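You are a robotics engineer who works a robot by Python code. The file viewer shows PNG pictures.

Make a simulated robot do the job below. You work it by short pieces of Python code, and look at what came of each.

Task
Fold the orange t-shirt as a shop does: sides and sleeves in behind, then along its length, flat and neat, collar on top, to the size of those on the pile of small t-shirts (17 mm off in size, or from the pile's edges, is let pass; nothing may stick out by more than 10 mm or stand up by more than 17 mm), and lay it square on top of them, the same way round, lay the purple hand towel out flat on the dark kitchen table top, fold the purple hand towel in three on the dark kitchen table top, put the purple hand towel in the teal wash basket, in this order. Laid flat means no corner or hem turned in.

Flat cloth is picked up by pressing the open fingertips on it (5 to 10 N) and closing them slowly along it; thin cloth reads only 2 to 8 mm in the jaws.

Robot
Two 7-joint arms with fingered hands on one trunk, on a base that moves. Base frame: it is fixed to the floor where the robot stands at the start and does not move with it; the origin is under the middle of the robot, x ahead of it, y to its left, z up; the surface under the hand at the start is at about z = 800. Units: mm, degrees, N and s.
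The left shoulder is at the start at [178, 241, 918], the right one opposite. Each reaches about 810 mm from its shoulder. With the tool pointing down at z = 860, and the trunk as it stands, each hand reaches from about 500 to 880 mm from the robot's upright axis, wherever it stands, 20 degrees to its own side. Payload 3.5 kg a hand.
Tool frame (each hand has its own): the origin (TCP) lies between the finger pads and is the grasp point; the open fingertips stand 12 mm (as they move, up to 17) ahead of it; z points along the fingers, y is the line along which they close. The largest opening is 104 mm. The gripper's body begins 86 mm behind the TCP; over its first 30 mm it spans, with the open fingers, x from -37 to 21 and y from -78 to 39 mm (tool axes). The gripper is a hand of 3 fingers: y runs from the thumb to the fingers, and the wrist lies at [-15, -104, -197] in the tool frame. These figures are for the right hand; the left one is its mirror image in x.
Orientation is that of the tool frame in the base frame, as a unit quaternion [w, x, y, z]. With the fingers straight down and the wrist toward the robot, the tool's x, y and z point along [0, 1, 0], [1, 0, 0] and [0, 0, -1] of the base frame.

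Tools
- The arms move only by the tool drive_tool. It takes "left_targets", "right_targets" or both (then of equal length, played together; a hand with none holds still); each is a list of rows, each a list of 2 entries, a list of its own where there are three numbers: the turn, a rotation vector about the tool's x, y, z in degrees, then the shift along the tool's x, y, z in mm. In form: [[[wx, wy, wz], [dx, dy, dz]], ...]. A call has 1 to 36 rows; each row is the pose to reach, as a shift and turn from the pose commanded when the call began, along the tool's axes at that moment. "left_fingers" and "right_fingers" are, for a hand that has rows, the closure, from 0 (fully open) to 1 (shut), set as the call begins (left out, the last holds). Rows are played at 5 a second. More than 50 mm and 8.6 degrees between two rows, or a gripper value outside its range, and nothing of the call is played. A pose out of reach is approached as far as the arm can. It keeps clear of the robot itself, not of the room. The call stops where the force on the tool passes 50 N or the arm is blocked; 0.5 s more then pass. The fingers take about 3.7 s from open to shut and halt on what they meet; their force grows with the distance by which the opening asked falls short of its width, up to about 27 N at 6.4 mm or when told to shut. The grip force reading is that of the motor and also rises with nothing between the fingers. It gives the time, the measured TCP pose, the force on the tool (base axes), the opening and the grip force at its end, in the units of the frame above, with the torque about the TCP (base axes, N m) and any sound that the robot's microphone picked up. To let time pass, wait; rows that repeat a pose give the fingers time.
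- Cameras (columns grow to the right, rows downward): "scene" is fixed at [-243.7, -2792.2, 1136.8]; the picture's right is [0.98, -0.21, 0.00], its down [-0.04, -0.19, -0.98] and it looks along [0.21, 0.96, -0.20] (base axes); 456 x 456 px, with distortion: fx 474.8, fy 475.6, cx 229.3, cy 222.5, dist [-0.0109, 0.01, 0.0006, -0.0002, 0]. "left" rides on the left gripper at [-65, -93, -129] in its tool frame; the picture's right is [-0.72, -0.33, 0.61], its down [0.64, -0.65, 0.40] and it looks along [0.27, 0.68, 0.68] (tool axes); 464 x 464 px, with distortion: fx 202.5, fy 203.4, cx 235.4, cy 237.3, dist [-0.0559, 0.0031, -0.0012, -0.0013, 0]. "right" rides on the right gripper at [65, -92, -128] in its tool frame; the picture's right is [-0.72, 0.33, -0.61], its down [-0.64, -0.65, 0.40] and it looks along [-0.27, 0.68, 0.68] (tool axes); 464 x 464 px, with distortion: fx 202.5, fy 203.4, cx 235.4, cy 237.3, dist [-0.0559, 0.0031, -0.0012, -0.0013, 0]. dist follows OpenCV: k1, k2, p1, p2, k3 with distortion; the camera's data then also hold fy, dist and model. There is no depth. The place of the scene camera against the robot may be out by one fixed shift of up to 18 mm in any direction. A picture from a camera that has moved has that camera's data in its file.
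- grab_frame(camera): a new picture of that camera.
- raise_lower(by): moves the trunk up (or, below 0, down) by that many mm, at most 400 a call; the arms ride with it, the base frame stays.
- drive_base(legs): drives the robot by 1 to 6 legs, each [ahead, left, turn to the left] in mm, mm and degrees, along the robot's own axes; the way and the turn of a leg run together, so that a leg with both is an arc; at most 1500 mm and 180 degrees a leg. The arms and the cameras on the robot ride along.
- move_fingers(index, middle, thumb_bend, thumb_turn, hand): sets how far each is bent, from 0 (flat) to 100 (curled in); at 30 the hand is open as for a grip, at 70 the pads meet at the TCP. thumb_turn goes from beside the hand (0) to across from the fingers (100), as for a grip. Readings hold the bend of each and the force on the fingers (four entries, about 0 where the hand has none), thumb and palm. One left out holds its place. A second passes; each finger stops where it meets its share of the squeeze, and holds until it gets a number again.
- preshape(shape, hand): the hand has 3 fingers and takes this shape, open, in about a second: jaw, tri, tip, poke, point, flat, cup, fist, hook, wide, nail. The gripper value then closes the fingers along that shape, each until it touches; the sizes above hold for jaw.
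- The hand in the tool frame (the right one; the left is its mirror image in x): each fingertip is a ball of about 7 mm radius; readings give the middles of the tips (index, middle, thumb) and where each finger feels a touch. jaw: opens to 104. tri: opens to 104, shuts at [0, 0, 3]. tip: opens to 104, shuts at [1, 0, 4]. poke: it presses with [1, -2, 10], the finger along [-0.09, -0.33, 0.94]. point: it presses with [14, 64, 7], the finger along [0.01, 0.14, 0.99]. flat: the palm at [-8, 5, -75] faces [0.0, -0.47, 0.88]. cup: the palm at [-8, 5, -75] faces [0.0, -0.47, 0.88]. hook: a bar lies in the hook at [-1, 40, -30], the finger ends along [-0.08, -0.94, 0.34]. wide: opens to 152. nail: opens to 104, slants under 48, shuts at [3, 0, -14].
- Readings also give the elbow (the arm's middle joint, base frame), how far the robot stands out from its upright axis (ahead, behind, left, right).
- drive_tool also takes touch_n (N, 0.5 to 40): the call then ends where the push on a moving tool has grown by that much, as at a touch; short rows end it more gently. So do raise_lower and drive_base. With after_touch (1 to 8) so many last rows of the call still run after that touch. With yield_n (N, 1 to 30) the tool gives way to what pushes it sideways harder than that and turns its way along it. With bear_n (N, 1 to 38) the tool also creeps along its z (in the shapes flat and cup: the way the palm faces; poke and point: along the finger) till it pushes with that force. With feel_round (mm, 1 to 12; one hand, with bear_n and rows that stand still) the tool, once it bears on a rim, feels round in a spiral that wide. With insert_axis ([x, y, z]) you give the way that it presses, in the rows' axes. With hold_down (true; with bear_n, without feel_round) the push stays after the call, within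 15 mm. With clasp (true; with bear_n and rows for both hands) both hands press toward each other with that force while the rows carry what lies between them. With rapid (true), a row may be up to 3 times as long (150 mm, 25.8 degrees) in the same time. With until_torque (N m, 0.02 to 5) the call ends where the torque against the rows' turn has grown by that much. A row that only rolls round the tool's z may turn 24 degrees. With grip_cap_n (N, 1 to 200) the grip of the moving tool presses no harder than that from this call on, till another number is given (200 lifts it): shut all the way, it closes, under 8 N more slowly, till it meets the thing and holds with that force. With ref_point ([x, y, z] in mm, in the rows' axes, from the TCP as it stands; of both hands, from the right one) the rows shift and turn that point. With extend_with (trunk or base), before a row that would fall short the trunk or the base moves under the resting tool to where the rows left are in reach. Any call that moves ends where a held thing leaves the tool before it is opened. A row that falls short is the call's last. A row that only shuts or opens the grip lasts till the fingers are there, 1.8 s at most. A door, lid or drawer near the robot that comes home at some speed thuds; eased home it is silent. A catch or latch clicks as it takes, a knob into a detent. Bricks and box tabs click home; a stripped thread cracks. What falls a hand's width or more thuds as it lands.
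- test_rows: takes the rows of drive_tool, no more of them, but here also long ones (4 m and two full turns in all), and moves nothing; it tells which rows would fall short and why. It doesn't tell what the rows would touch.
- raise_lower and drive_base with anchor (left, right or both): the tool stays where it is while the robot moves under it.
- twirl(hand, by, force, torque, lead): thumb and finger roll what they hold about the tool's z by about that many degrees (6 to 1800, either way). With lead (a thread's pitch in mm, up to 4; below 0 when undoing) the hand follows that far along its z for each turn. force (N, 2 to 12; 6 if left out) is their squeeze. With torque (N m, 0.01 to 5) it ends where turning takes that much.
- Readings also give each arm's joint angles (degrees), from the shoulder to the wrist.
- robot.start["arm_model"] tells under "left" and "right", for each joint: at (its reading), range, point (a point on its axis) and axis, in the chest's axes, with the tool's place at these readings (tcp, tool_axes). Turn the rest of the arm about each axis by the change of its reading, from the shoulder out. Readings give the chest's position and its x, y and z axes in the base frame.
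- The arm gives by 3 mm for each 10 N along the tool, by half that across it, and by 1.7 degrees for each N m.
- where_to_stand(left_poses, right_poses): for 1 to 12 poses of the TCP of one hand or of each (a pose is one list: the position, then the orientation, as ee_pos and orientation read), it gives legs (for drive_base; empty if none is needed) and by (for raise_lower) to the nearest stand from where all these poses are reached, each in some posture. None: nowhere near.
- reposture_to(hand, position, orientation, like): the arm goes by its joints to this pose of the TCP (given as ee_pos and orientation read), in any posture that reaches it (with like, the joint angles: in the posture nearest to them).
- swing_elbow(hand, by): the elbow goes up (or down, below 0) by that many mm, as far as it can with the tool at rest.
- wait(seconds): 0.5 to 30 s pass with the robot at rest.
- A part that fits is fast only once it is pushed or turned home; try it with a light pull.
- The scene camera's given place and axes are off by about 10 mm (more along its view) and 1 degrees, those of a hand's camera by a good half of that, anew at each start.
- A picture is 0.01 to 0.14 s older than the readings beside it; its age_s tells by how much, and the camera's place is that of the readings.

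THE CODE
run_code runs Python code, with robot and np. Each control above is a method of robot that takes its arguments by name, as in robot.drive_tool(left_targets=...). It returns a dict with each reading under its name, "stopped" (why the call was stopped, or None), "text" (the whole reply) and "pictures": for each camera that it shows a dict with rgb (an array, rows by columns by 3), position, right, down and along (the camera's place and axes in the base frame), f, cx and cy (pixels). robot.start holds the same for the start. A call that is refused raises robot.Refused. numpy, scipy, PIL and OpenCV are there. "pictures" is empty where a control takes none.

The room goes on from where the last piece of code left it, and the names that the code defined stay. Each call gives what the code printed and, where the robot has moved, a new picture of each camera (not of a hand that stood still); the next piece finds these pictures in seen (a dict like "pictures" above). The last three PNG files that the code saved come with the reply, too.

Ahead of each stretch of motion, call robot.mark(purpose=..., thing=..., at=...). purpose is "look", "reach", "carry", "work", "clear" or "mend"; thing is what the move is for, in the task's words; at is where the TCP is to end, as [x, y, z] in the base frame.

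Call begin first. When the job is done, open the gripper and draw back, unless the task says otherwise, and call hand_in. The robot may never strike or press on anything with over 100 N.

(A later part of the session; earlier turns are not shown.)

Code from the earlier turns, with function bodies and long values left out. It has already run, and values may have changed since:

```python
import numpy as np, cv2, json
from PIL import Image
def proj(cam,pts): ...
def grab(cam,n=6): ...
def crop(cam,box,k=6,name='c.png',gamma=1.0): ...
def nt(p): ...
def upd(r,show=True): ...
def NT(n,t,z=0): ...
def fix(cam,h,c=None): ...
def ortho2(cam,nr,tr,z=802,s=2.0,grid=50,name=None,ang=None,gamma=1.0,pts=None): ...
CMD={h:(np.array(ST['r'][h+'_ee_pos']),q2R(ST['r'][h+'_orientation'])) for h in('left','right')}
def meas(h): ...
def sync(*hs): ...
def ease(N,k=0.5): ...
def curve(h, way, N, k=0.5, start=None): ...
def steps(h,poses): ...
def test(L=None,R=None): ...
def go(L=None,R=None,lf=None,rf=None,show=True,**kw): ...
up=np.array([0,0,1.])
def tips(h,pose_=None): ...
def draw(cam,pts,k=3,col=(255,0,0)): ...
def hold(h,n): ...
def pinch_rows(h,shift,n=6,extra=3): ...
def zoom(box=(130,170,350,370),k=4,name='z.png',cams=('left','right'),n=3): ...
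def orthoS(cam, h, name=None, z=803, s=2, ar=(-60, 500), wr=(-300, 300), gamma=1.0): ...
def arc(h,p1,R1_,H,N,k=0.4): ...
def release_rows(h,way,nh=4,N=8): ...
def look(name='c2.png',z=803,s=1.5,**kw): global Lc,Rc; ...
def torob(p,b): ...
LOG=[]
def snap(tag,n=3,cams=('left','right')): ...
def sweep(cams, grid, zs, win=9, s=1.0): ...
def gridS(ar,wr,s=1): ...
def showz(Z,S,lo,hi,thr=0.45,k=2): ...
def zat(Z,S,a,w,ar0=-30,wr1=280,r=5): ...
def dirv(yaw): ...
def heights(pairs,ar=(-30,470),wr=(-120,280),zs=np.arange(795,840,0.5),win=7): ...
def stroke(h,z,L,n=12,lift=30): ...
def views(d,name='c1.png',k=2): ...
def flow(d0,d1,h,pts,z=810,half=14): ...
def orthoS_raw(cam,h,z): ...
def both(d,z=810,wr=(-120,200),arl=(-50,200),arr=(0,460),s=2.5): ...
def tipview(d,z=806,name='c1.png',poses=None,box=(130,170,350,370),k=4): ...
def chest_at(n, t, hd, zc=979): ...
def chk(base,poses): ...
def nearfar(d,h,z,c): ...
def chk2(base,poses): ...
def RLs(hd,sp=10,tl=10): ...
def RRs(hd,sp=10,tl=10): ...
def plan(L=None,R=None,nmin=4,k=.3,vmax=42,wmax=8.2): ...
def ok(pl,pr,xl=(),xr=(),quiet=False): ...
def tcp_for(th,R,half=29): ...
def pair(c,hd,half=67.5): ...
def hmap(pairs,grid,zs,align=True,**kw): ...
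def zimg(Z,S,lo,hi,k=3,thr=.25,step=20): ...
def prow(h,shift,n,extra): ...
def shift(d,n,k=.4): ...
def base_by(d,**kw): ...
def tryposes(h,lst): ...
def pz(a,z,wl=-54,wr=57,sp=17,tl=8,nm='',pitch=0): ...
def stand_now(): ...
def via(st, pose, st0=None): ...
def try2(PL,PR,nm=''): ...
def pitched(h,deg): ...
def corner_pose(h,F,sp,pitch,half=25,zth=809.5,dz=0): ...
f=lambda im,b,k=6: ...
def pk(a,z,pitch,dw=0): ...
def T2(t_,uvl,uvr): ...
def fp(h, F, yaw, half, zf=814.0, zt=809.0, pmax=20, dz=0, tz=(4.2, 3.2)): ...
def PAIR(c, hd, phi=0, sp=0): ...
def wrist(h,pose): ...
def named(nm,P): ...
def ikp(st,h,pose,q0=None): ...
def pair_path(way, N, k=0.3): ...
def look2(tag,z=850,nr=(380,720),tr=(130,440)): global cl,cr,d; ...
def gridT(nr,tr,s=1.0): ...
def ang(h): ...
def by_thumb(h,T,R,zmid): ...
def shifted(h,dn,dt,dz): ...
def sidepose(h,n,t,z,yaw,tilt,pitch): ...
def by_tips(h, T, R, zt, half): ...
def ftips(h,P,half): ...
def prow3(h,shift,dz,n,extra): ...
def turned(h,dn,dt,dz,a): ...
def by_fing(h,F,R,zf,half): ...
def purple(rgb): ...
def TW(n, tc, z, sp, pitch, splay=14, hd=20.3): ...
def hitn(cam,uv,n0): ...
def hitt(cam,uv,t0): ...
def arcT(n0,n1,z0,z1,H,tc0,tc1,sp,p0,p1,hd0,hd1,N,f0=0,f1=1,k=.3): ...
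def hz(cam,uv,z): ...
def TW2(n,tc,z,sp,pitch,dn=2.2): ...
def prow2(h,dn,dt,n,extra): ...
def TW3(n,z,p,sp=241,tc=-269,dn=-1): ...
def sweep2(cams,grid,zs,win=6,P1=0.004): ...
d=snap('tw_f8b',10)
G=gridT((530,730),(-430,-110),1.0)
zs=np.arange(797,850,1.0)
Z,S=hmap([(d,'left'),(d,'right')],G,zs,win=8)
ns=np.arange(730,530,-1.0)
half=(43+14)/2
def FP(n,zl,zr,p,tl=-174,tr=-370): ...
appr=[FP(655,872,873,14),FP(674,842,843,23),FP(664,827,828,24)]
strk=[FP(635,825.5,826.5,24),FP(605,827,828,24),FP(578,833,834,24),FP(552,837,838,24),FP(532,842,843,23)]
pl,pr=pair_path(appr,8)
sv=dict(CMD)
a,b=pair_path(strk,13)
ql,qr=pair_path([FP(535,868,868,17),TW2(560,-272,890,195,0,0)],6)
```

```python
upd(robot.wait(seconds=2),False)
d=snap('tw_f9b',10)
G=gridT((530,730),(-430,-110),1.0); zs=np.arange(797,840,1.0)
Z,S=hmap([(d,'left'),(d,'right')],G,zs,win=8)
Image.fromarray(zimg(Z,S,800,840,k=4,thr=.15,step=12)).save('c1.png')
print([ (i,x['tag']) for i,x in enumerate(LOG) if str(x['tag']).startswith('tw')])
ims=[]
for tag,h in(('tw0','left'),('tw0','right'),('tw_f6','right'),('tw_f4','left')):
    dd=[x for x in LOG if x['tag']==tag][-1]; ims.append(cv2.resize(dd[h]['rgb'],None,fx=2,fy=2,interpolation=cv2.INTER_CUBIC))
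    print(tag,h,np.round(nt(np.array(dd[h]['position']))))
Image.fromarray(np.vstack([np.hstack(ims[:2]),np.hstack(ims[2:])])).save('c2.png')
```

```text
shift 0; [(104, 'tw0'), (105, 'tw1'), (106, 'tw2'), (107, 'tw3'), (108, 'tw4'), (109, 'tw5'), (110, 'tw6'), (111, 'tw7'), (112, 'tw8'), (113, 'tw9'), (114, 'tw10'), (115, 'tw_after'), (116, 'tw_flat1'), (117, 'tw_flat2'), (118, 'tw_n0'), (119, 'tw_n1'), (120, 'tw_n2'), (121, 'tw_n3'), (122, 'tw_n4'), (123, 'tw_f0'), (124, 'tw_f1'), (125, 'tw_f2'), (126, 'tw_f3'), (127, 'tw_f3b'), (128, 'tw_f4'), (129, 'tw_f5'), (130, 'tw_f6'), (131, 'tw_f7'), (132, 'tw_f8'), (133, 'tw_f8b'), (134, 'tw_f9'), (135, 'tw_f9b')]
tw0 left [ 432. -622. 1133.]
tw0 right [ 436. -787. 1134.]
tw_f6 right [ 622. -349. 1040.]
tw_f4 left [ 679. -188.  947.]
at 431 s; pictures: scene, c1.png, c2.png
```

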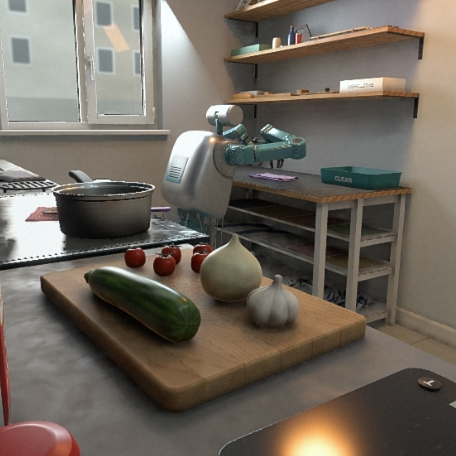

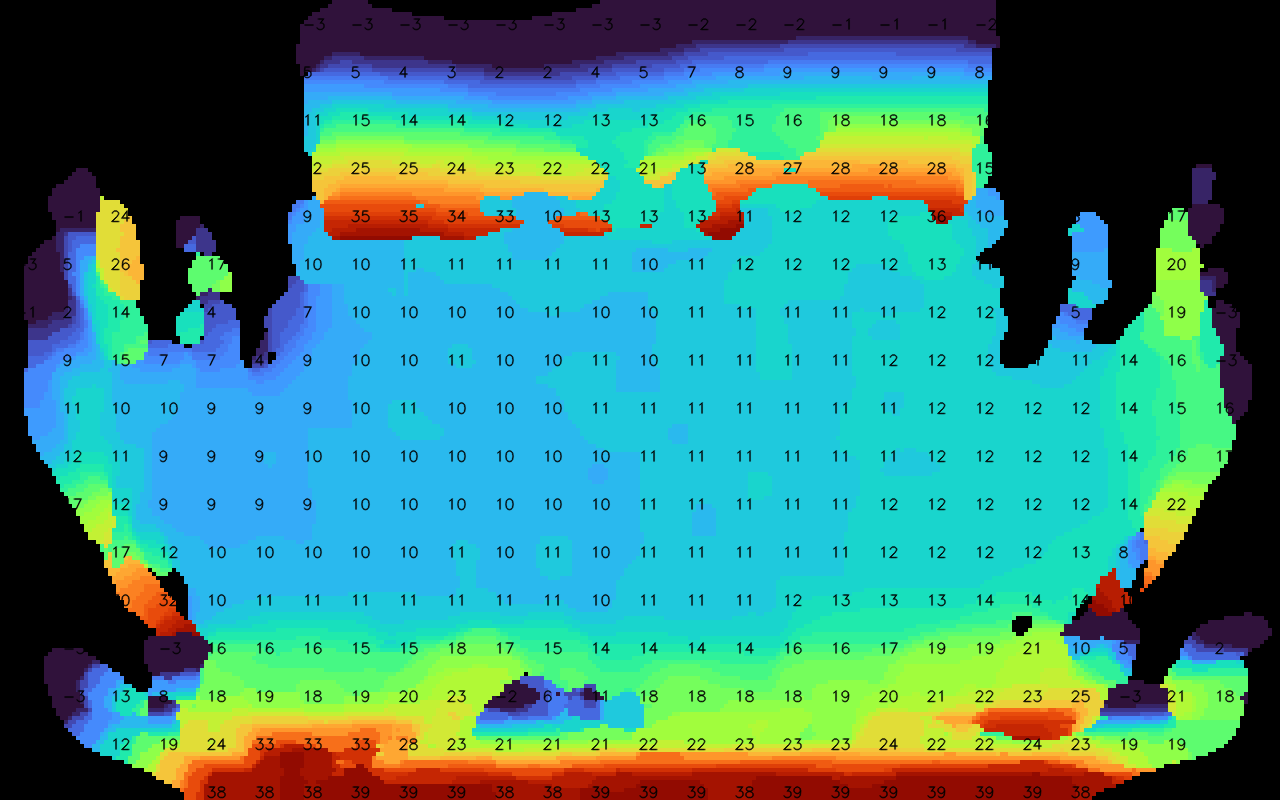

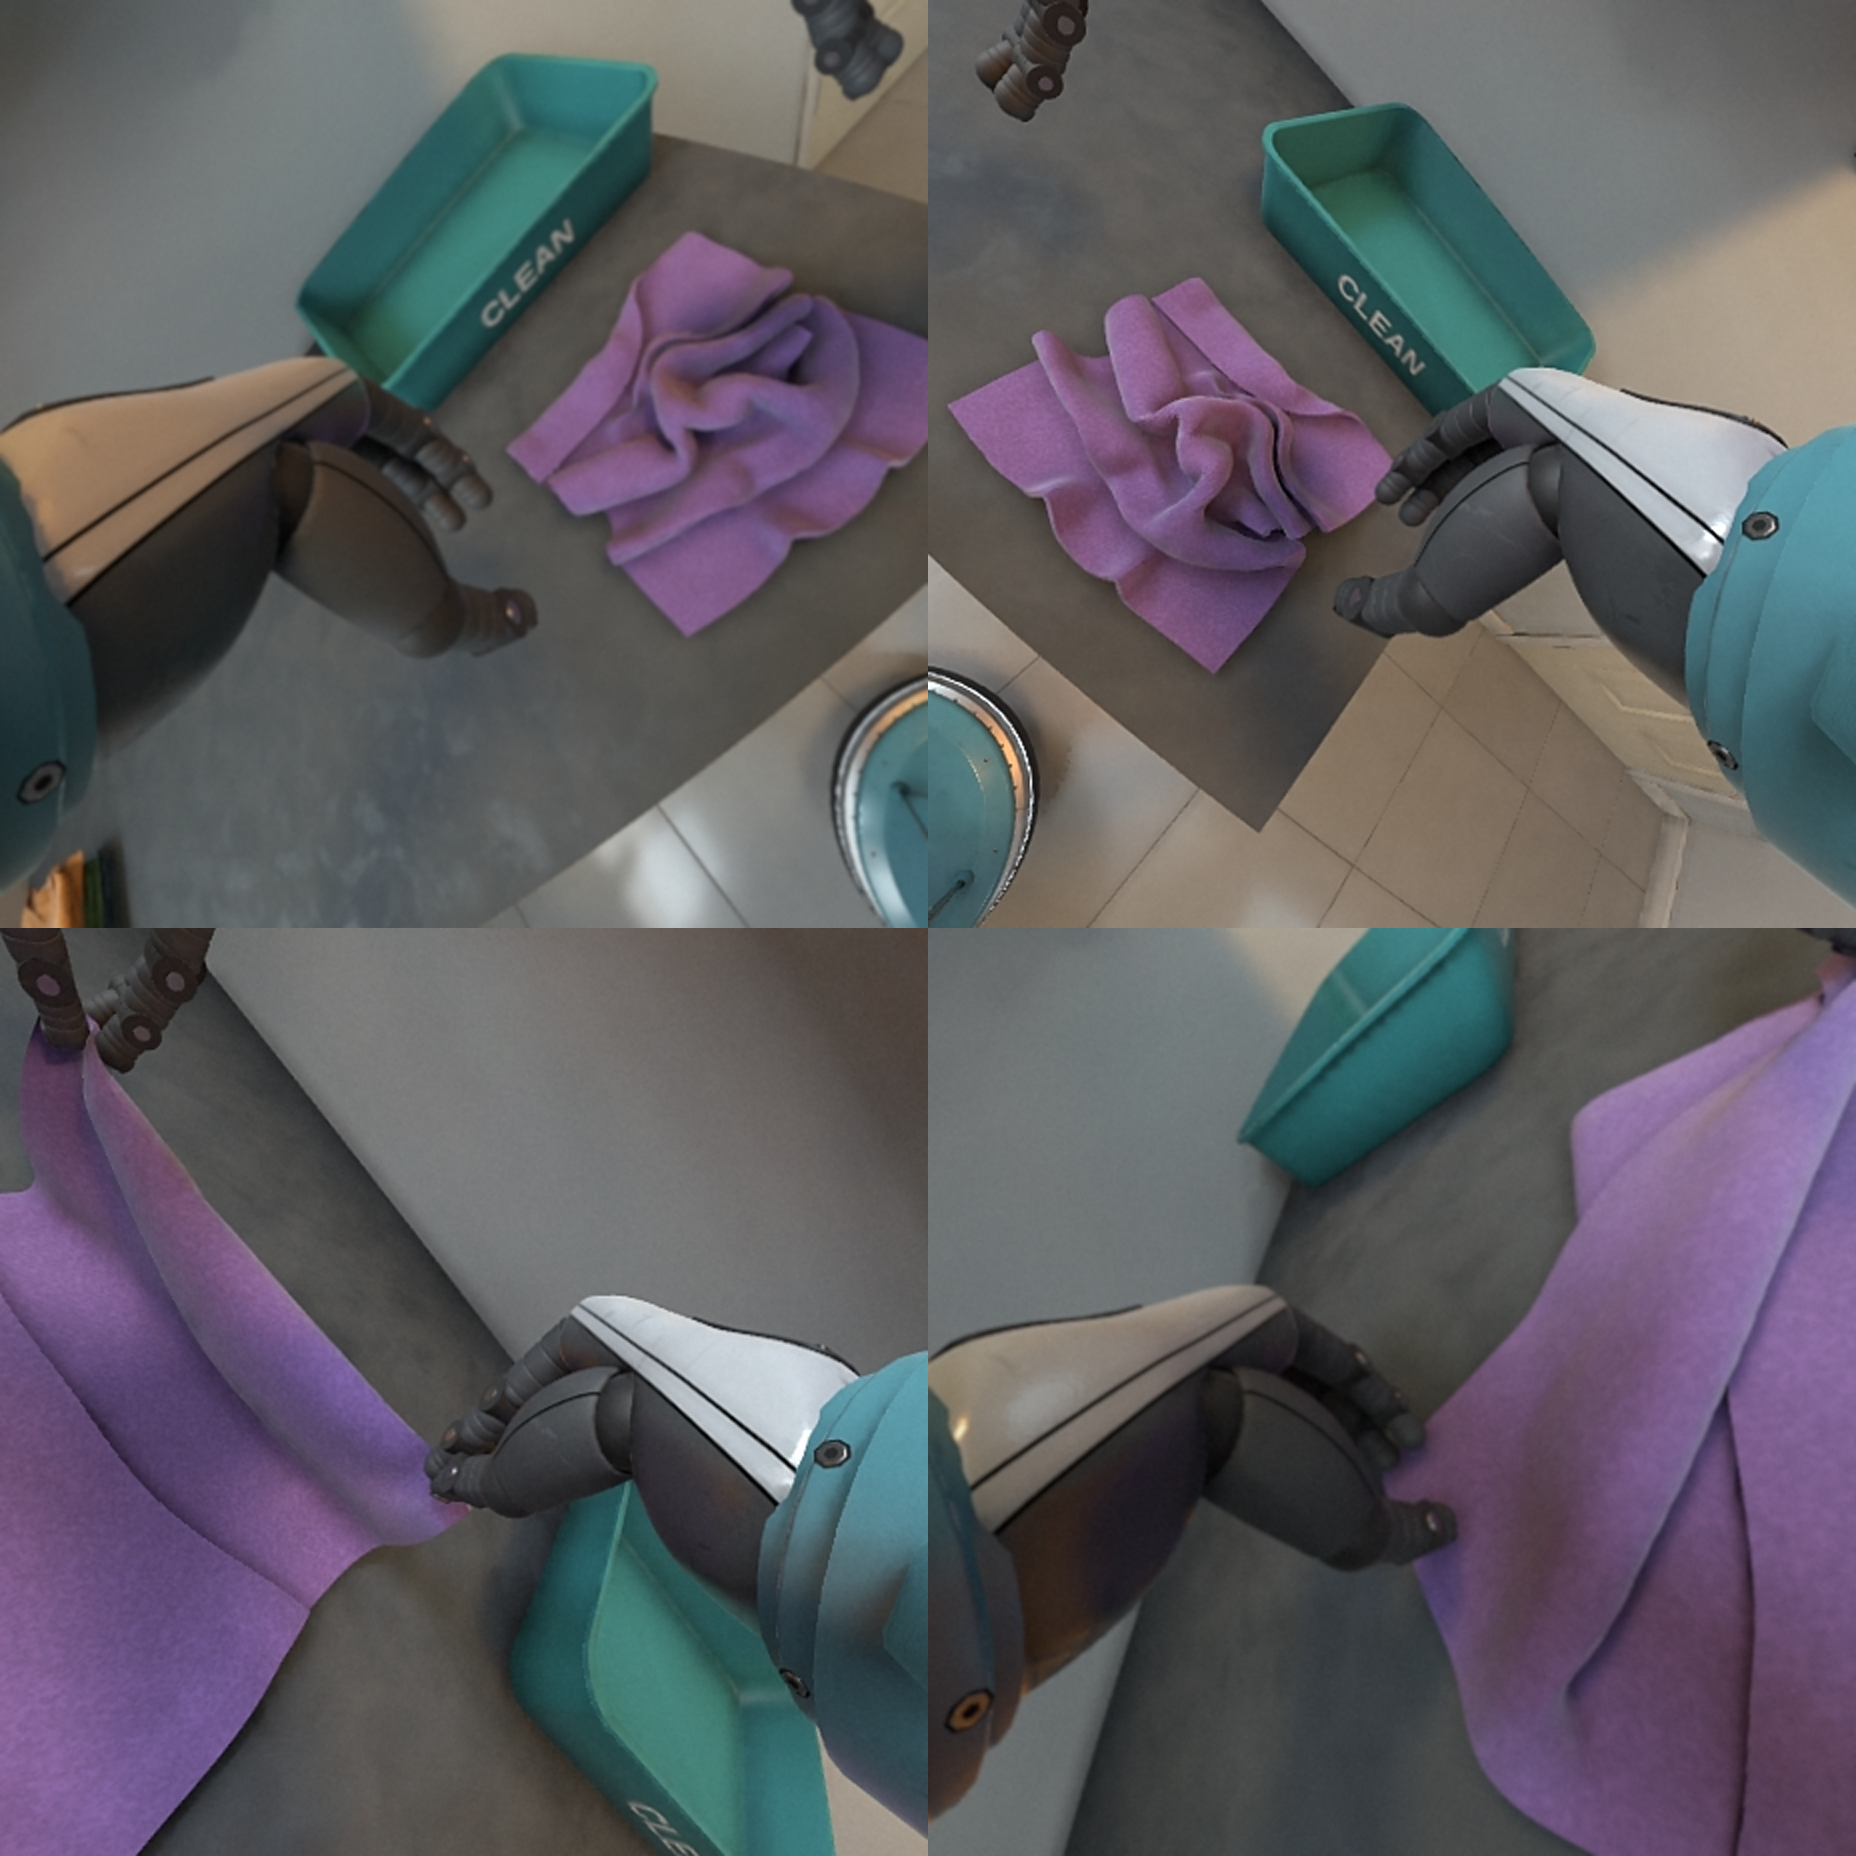

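```python
dd=LOG[104]; c1=fix(dd['left'],'left'); c2=fix(dd['right'],'right'); c3=fix(LOG[130]['right'],'right')
rows=[]
for z in(890,801):
    rows.append(np.hstack([ortho2(c,(700,1030),(-930,-490),z=z,s=1.45) for c in(c1,c2,c3)]))
Image.fromarray(np.vstack(rows)).save('c2.png')
```

```text
at 431 s; pictures: c2.png
```

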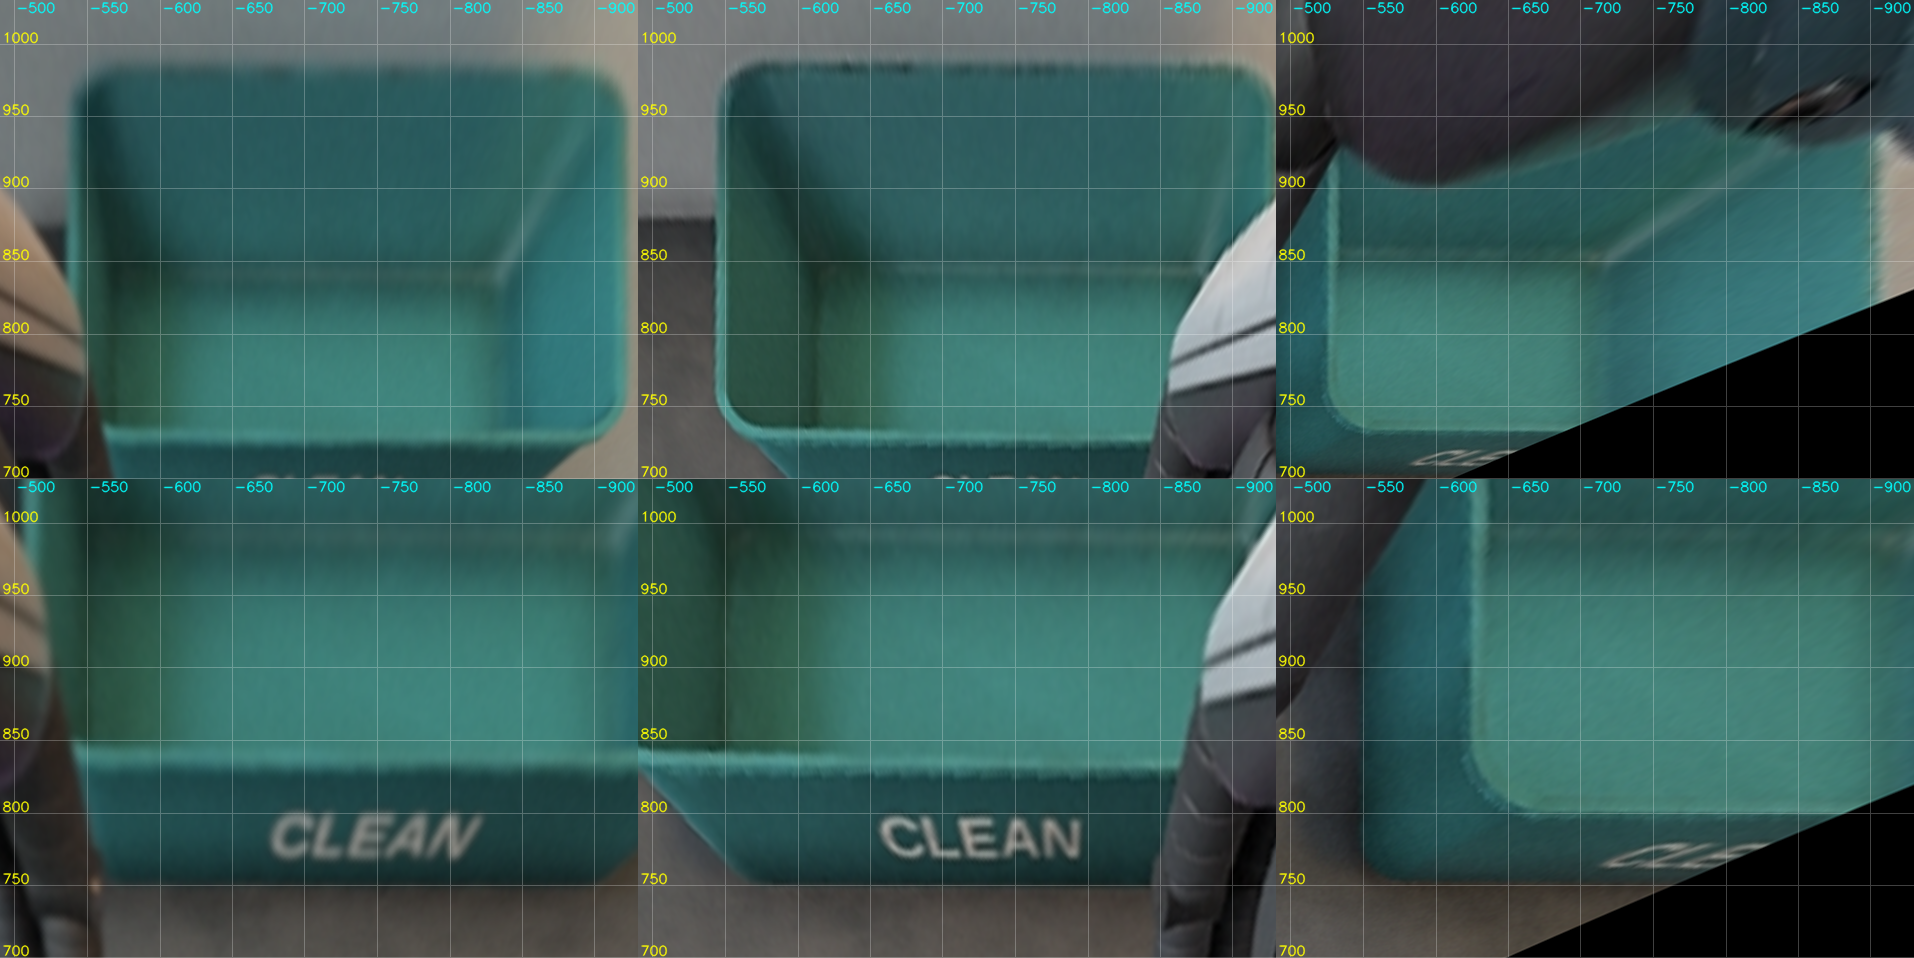

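```python
half=(38+14)/2
W=TW(0,0,0,245,-8); RL,RR=W[0][1],W[1][1]
PL=by_tips('left',(531,-176),RL,817,half); PR=by_tips('right',(533,-366),RR,817,half)
print(np.round(nt(PL[0])),np.round(nt(PR[0]))); print(np.round(ftips('left',PL,half))); print(np.round(ftips('right',PR,half)))
pl,pr=pair_path([[(PL[0]+up*22,RL),(PR[0]+up*22,RR)],[PL,PR]],6)
if ok(pl,pr,[(PL[0]-up*9,RL)],[(PR[0]-up*9,RR)]):
    robot.mark(purpose='reach',thing='purple hand towel',at=[float(v) for v in PL[0]])
    go(pl,pr,lf=0.63,rf=0.63)
    look2('tw_p0',z=808,nr=(490,740),tr=(-460,-90))
    print(np.round(nt(tips('left')),1),np.round(nt(tips('right')),1))
```

```text
[ 556. -182.  824.] [ 557. -359.  824.]
[[ 580. -194.  823.]
 [ 584. -177.  824.]
 [ 531. -176.  817.]]
[[ 581. -347.  823.]
 [ 585. -363.  824.]
 [ 533. -366.  817.]]
every row is in reach
stopped: None t 432.3 base [138.1, -238.5, 20.1] chest [266.2, -192.7, 981.6]
  left ee_pos [582.9, 23.2, 821.7] | wrist_force [0.3, 1.1, 1.1] | width 38.4 | gripper_force 0.1 | finger forces [0.0, 0.0, 0.0, 0.0, 0.1, 0.1] | elbow [377.0, 286.0, 974.0] | joint angles [110.9, 39.7, -81.8, 139.8, 50.5, -92.7, 82.4]
  right ee_pos [647.0, -142.7, 821.9] | wrist_force [-0.2, -0.5, -0.3] | width 39.6 | gripper_force 0.0 | finger forces [0.0, 0.0, 0.1, 0.1, 0.0, 0.1] | elbow [663.0, -475.0, 970.0] | joint angles [109.7, 37.5, -80.6, 138.1, 50.5, -93.8, 82.0]
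[[ 578.9 -192.7  820.5]
 [ 582.6 -175.8  821.2]
 [ 529.3 -174.7  815.6]] [[ 581.6 -346.4  821.6]
 [ 585.8 -362.3  821.8]
 [ 532.2 -364.5  815.7]]
at 432 s; pictures: scene, right, left, c1.png, c2.png
```

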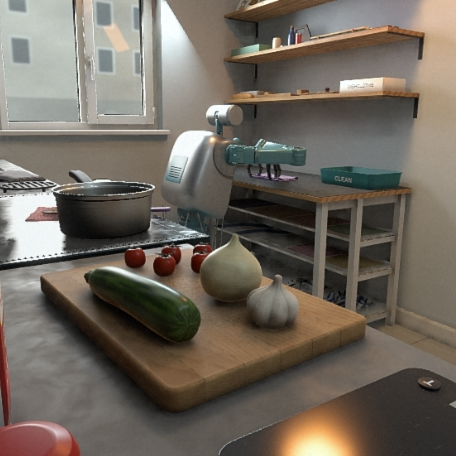

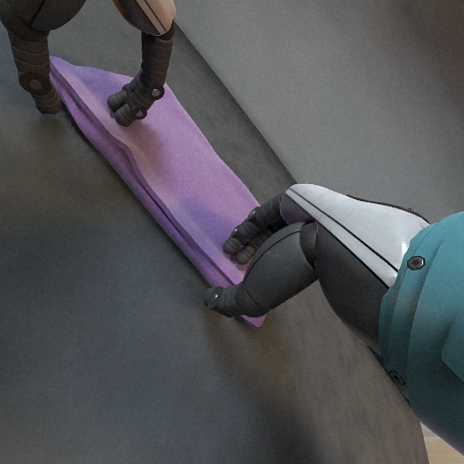

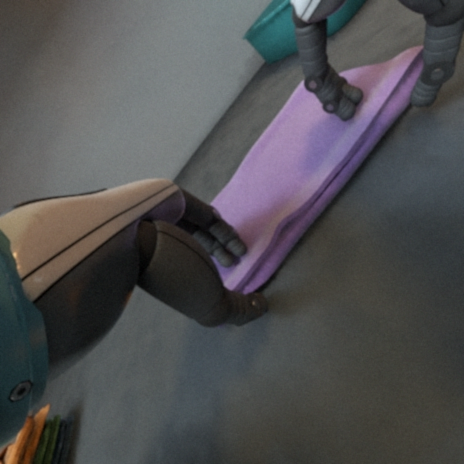

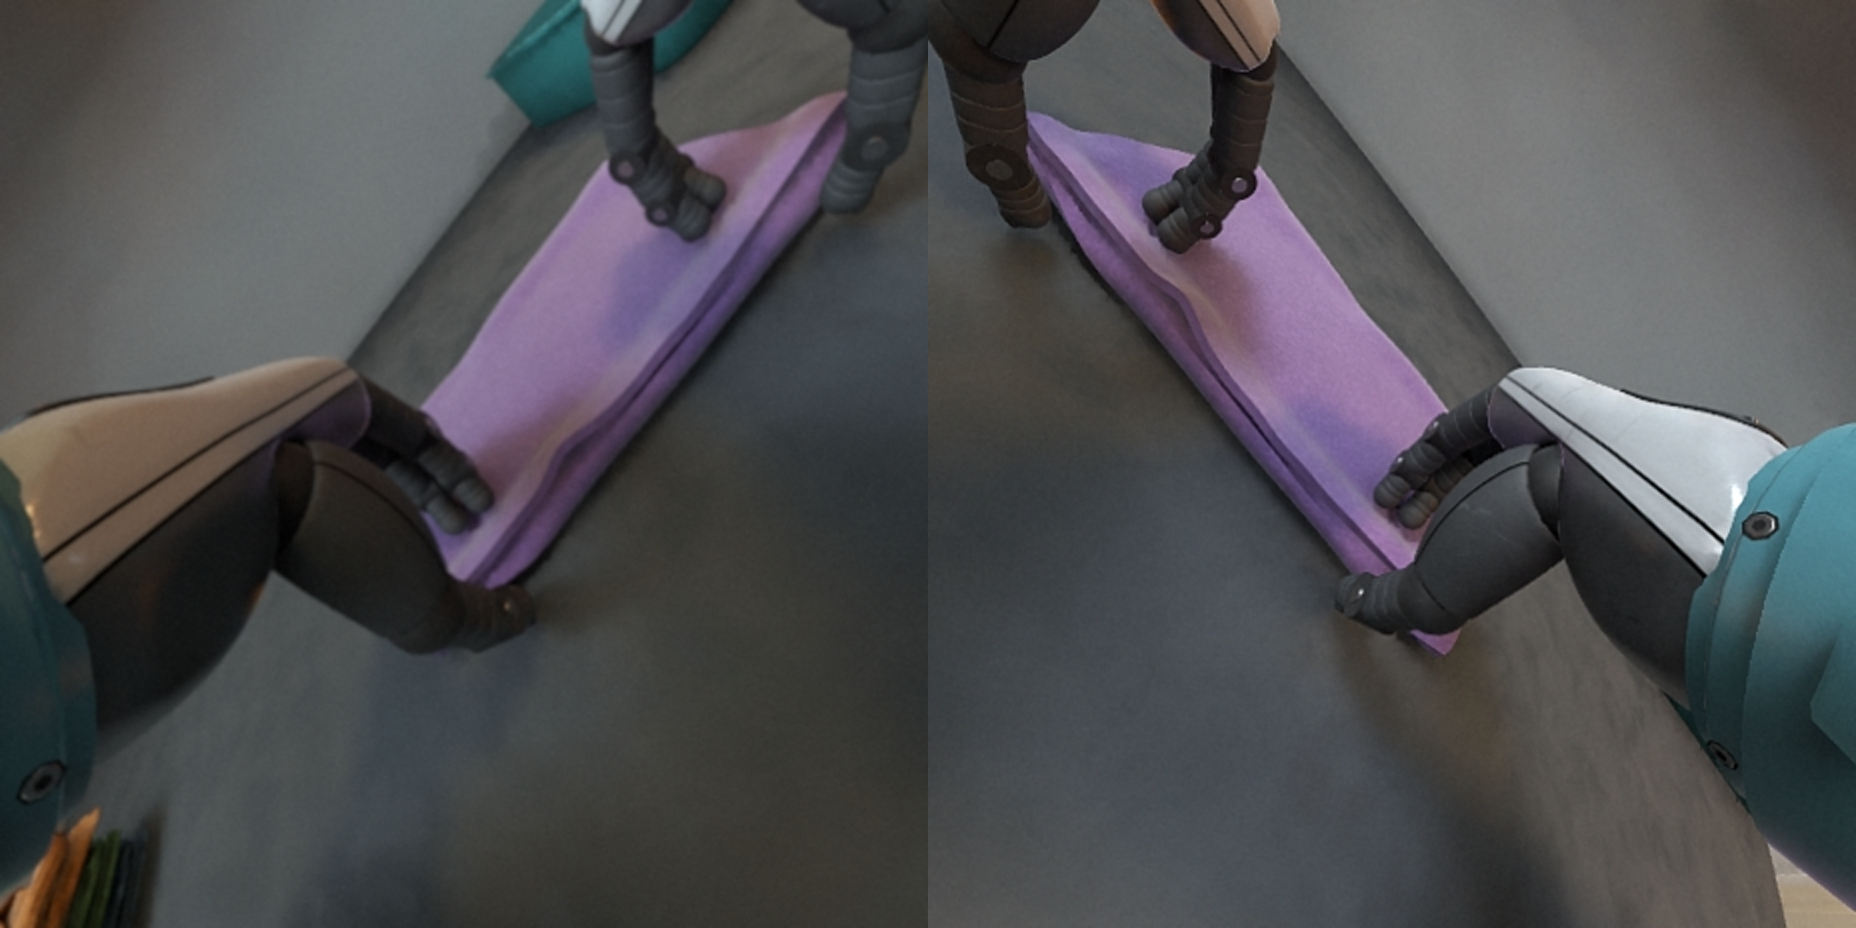

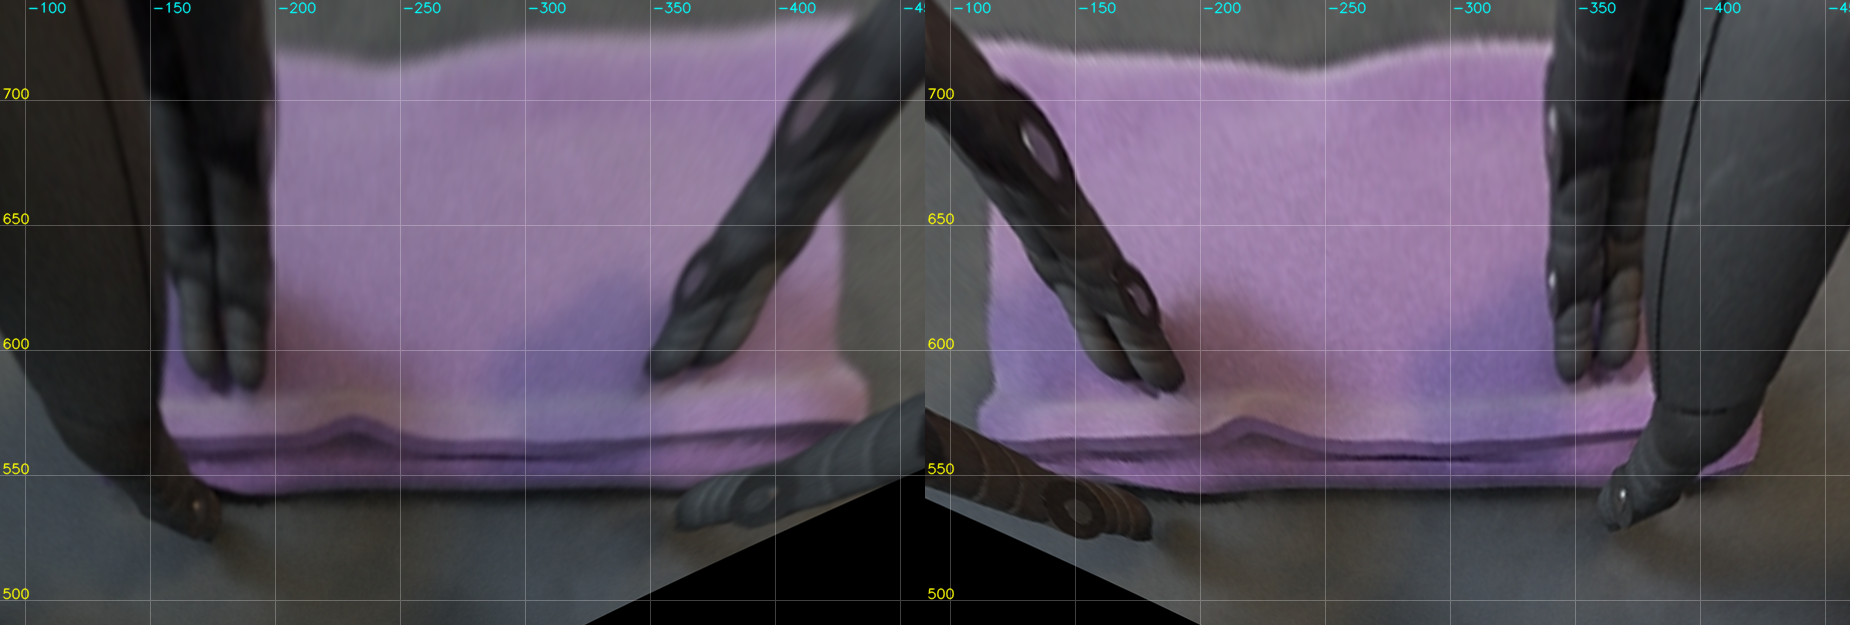

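```python
robot.mark(purpose='reach',thing='purple hand towel',at=[float(v) for v in PL[0]+NT(6,0,-8)])
sync()
go(hold('left',3),hold('right',3),bear_n=6)
print(np.round(nt(tips('left')),1),np.round(nt(tips('right')),1))
go(prow('left',6,7,4),prow('right',6,7,4),lf=1,rf=1,bear_n=5,grip_cap_n=16)
look2('tw_p1',z=808,nr=(490,740),tr=(-460,-90))
print(np.round(nt(tips('left')),1),np.round(nt(tips('right')),1)); print({h:np.round(nt(meas(h)[0]),1) for h in CMD})
```

```text
stopped: None t 433.4 base [138.1, -238.5, 20.1] chest [266.1, -192.7, 981.5]
  left ee_pos [583.4, 23.3, 818.7] | wrist_force [0.1, 0.6, 2.6] | width 38.0 | gripper_force 0.0 | finger forces [0.0, 0.1, 0.0, 0.1, 0.0, 0.0] | elbow [377.0, 286.0, 972.0] | joint angles [110.4, 39.6, -82.2, 139.7, 49.8, -92.6, 82.5]
  right ee_pos [647.4, -142.6, 816.5] | wrist_force [-1.9, -0.4, 3.5] | width 39.2 | gripper_force 0.1 | finger forces [0.0, 0.0, 0.1, 0.1, 0.1, 0.1] | elbow [663.0, -476.0, 966.0] | joint angles [108.9, 37.7, -81.2, 138.2, 49.2, -93.4, 82.0]
[[ 579.4 -192.7  817.5]
 [ 583.1 -175.9  818.2]
 [ 529.8 -174.8  812.6]] [[ 582.  -346.4  816.3]
 [ 586.4 -362.2  816.4]
 [ 532.7 -364.6  810.3]]
stopped: None t 438.2 base [138.1, -238.5, 20.1] chest [265.7, -192.8, 981.5]
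  left ee_pos [588.4, 24.1, 819.6] | wrist_force [-1.3, -0.9, 4.5] | width 0.4 | gripper_force 16.1 | finger forces [0.0, 0.1, 0.0, 0.0, 0.0, 0.0] | elbow [378.0, 285.0, 972.0] | joint angles [110.3, 39.5, -82.0, 138.5, 49.9, -92.0, 81.6]
  right ee_pos [651.2, -138.8, 818.2] | wrist_force [-4.3, 0.3, 4.7] | width 4.4 | gripper_force 15.8 | finger forces [0.0, 0.0, 0.1, 0.1, 0.0, 0.0] | elbow [663.0, -474.0, 966.0] | joint angles [108.9, 37.3, -80.9, 136.9, 49.4, -92.8, 81.2]
[[ 571.1 -190.   816.2]
 [ 575.7 -173.6  817.1]
 [ 554.3 -181.2  815.3]] [[ 575.5 -346.5  815.2]
 [ 578.4 -363.2  817.6]
 [ 559.7 -354.7  815. ]]
{'left': array([ 560.2, -181.5,  819.6]), 'right': array([ 562.6, -356.1,  818.2])}
at 438 s; pictures: scene, right, left, c1.png, c2.png
```

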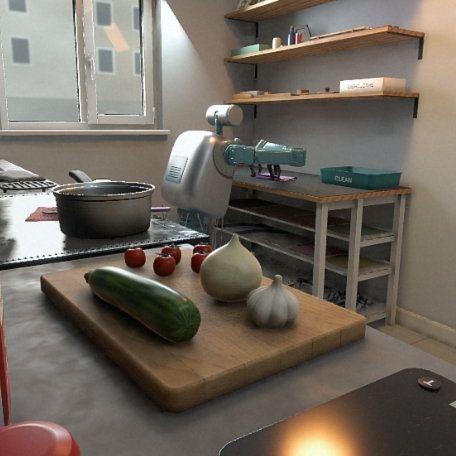

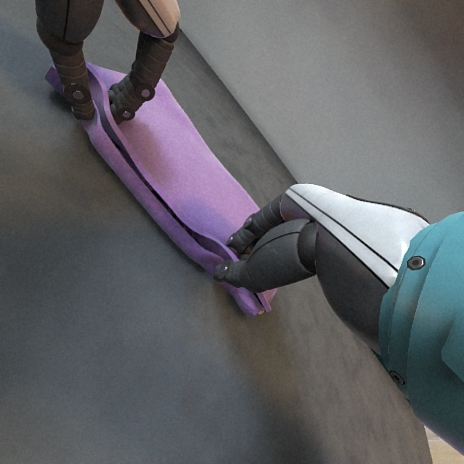

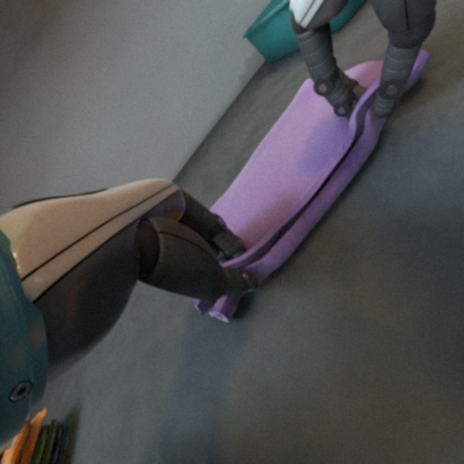

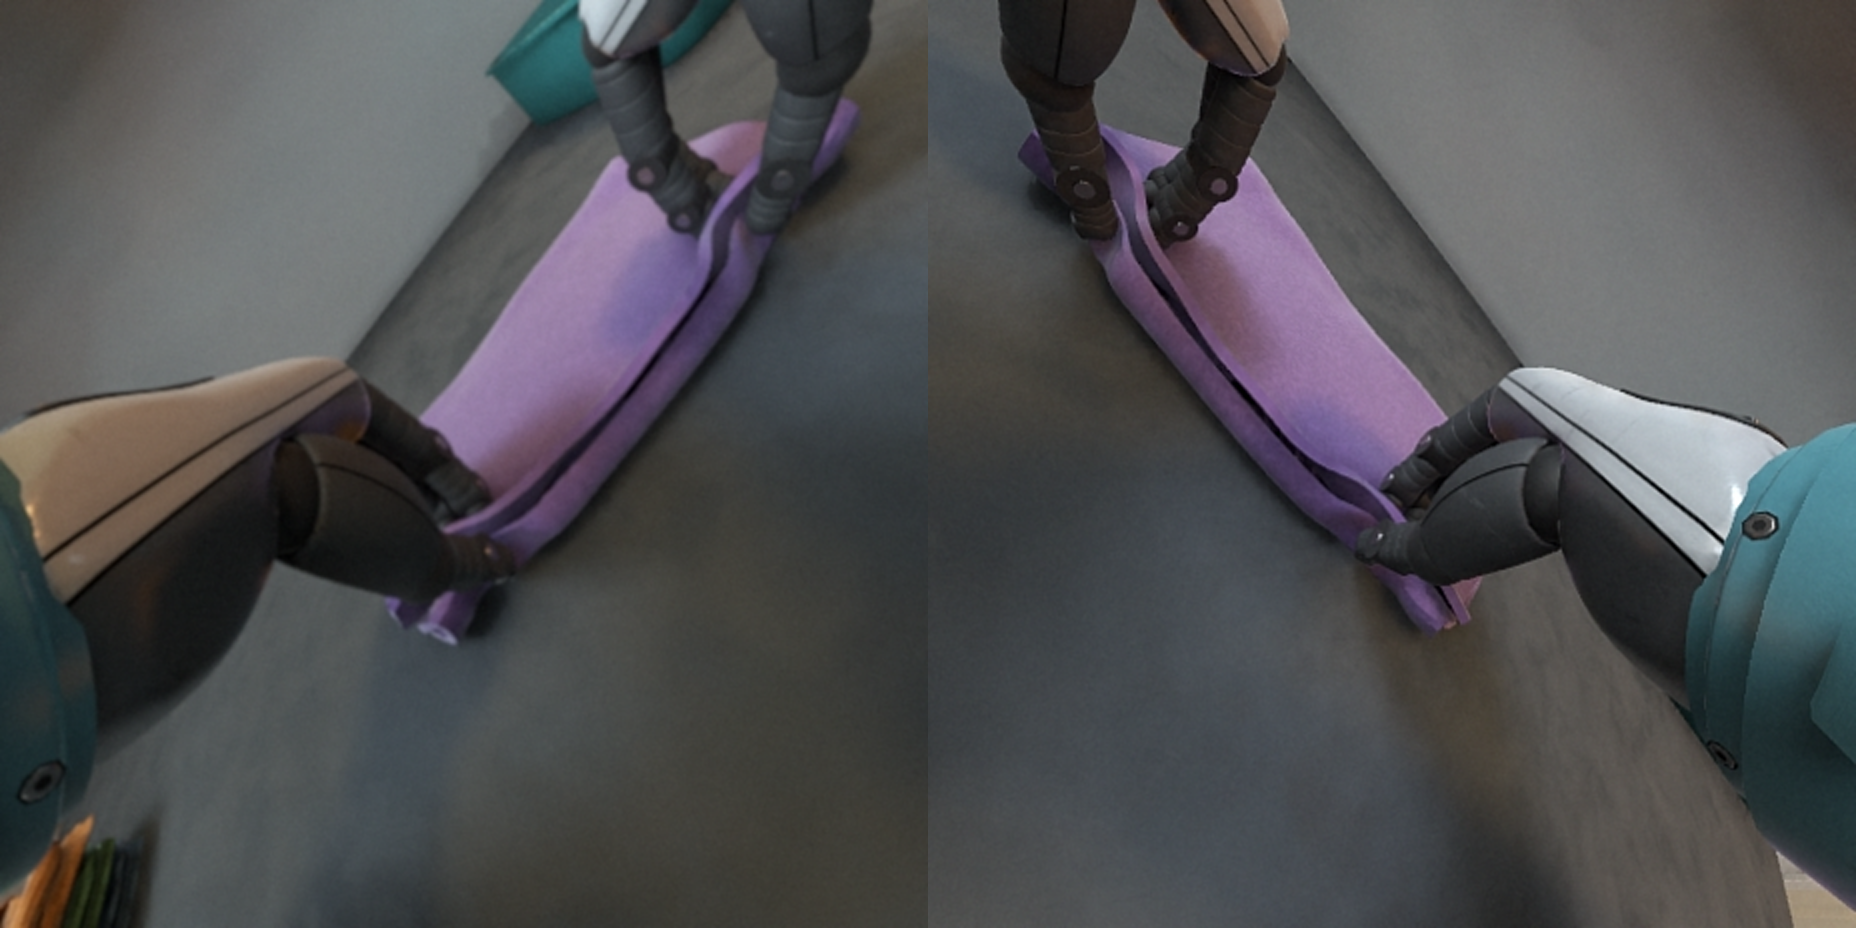

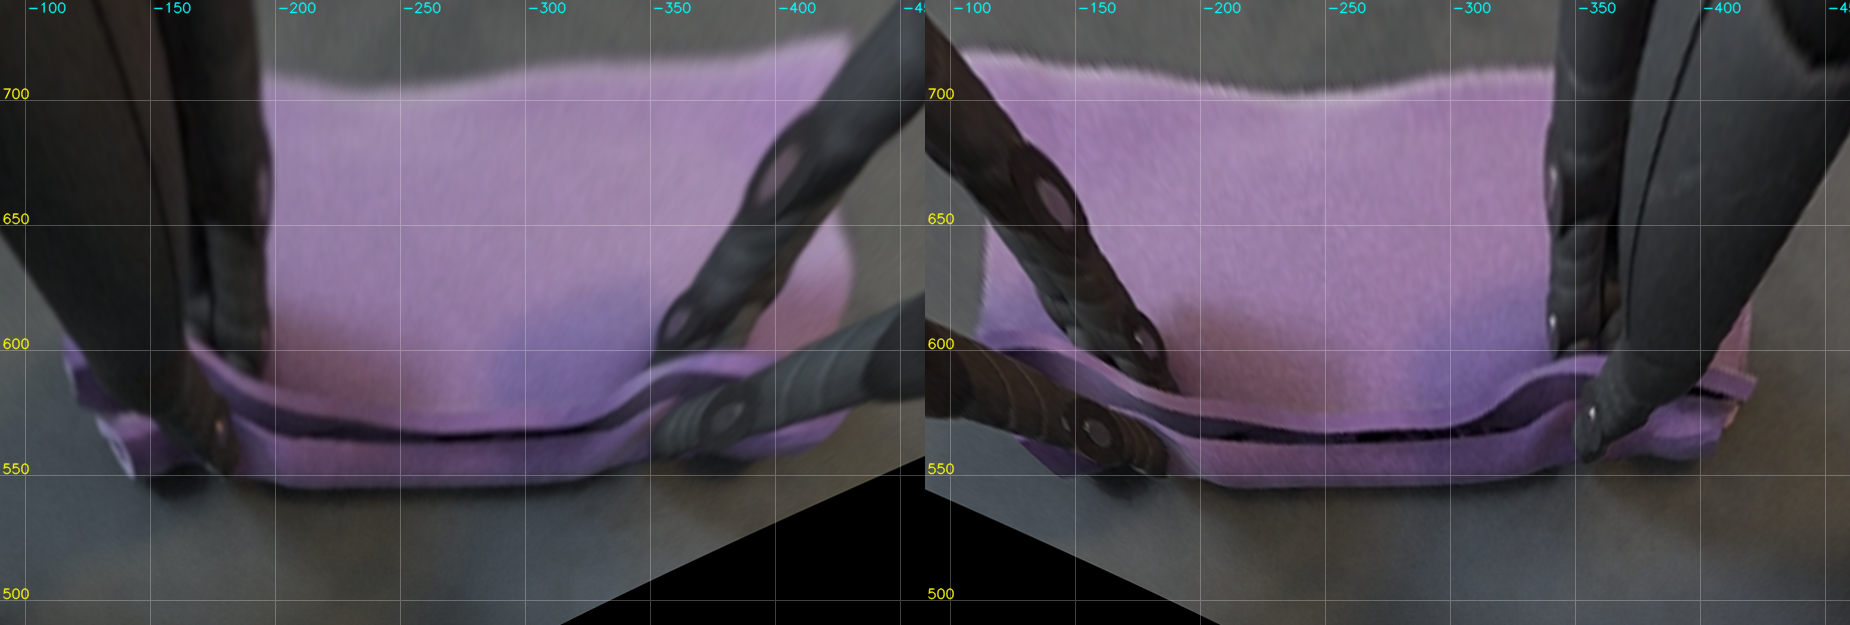

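```python
sync()
pl,pr=pair_path([TW2(566,-269,842,174.5,-8,1.2),TW2(583,-269,880,174.5,-9,1.2)],6)
if ok(pl,pr):
    robot.mark(purpose='carry',thing='purple hand towel',at=[float(v) for v in pl[-1][0]])
    go(pl,pr)
    look2('tw_p2',z=808,nr=(490,740),tr=(-460,-90))
    sc=grab('scene',8); crop(sc,(230,135,330,200),k=10,name='c3.png')
```

```text
every row is in reach
stopped: None t 439.8 base [138.1, -238.5, 20.1] chest [266.7, -192.6, 981.4]
  left ee_pos [609.6, 31.6, 877.9] | wrist_force [0.9, 0.2, -0.3] | width 0.4 | gripper_force 16.5 | finger forces [0.0, 0.0, 0.1, 0.0, 0.0, 0.0] | elbow [382.0, 281.0, 1001.0] | joint angles [116.2, 38.2, -75.3, 131.9, 59.3, -93.1, 75.2]
  right ee_pos [672.8, -131.4, 877.7] | wrist_force [-0.2, 0.6, -1.1] | width 4.4 | gripper_force 15.9 | finger forces [0.0, 0.0, 0.0, 0.0, 0.0, 0.1] | elbow [664.0, -466.0, 996.0] | joint angles [115.1, 35.7, -74.4, 130.5, 58.2, -94.6, 74.9]
at 440 s; pictures: scene, right, left, c1.png, c2.png, c3.png
```

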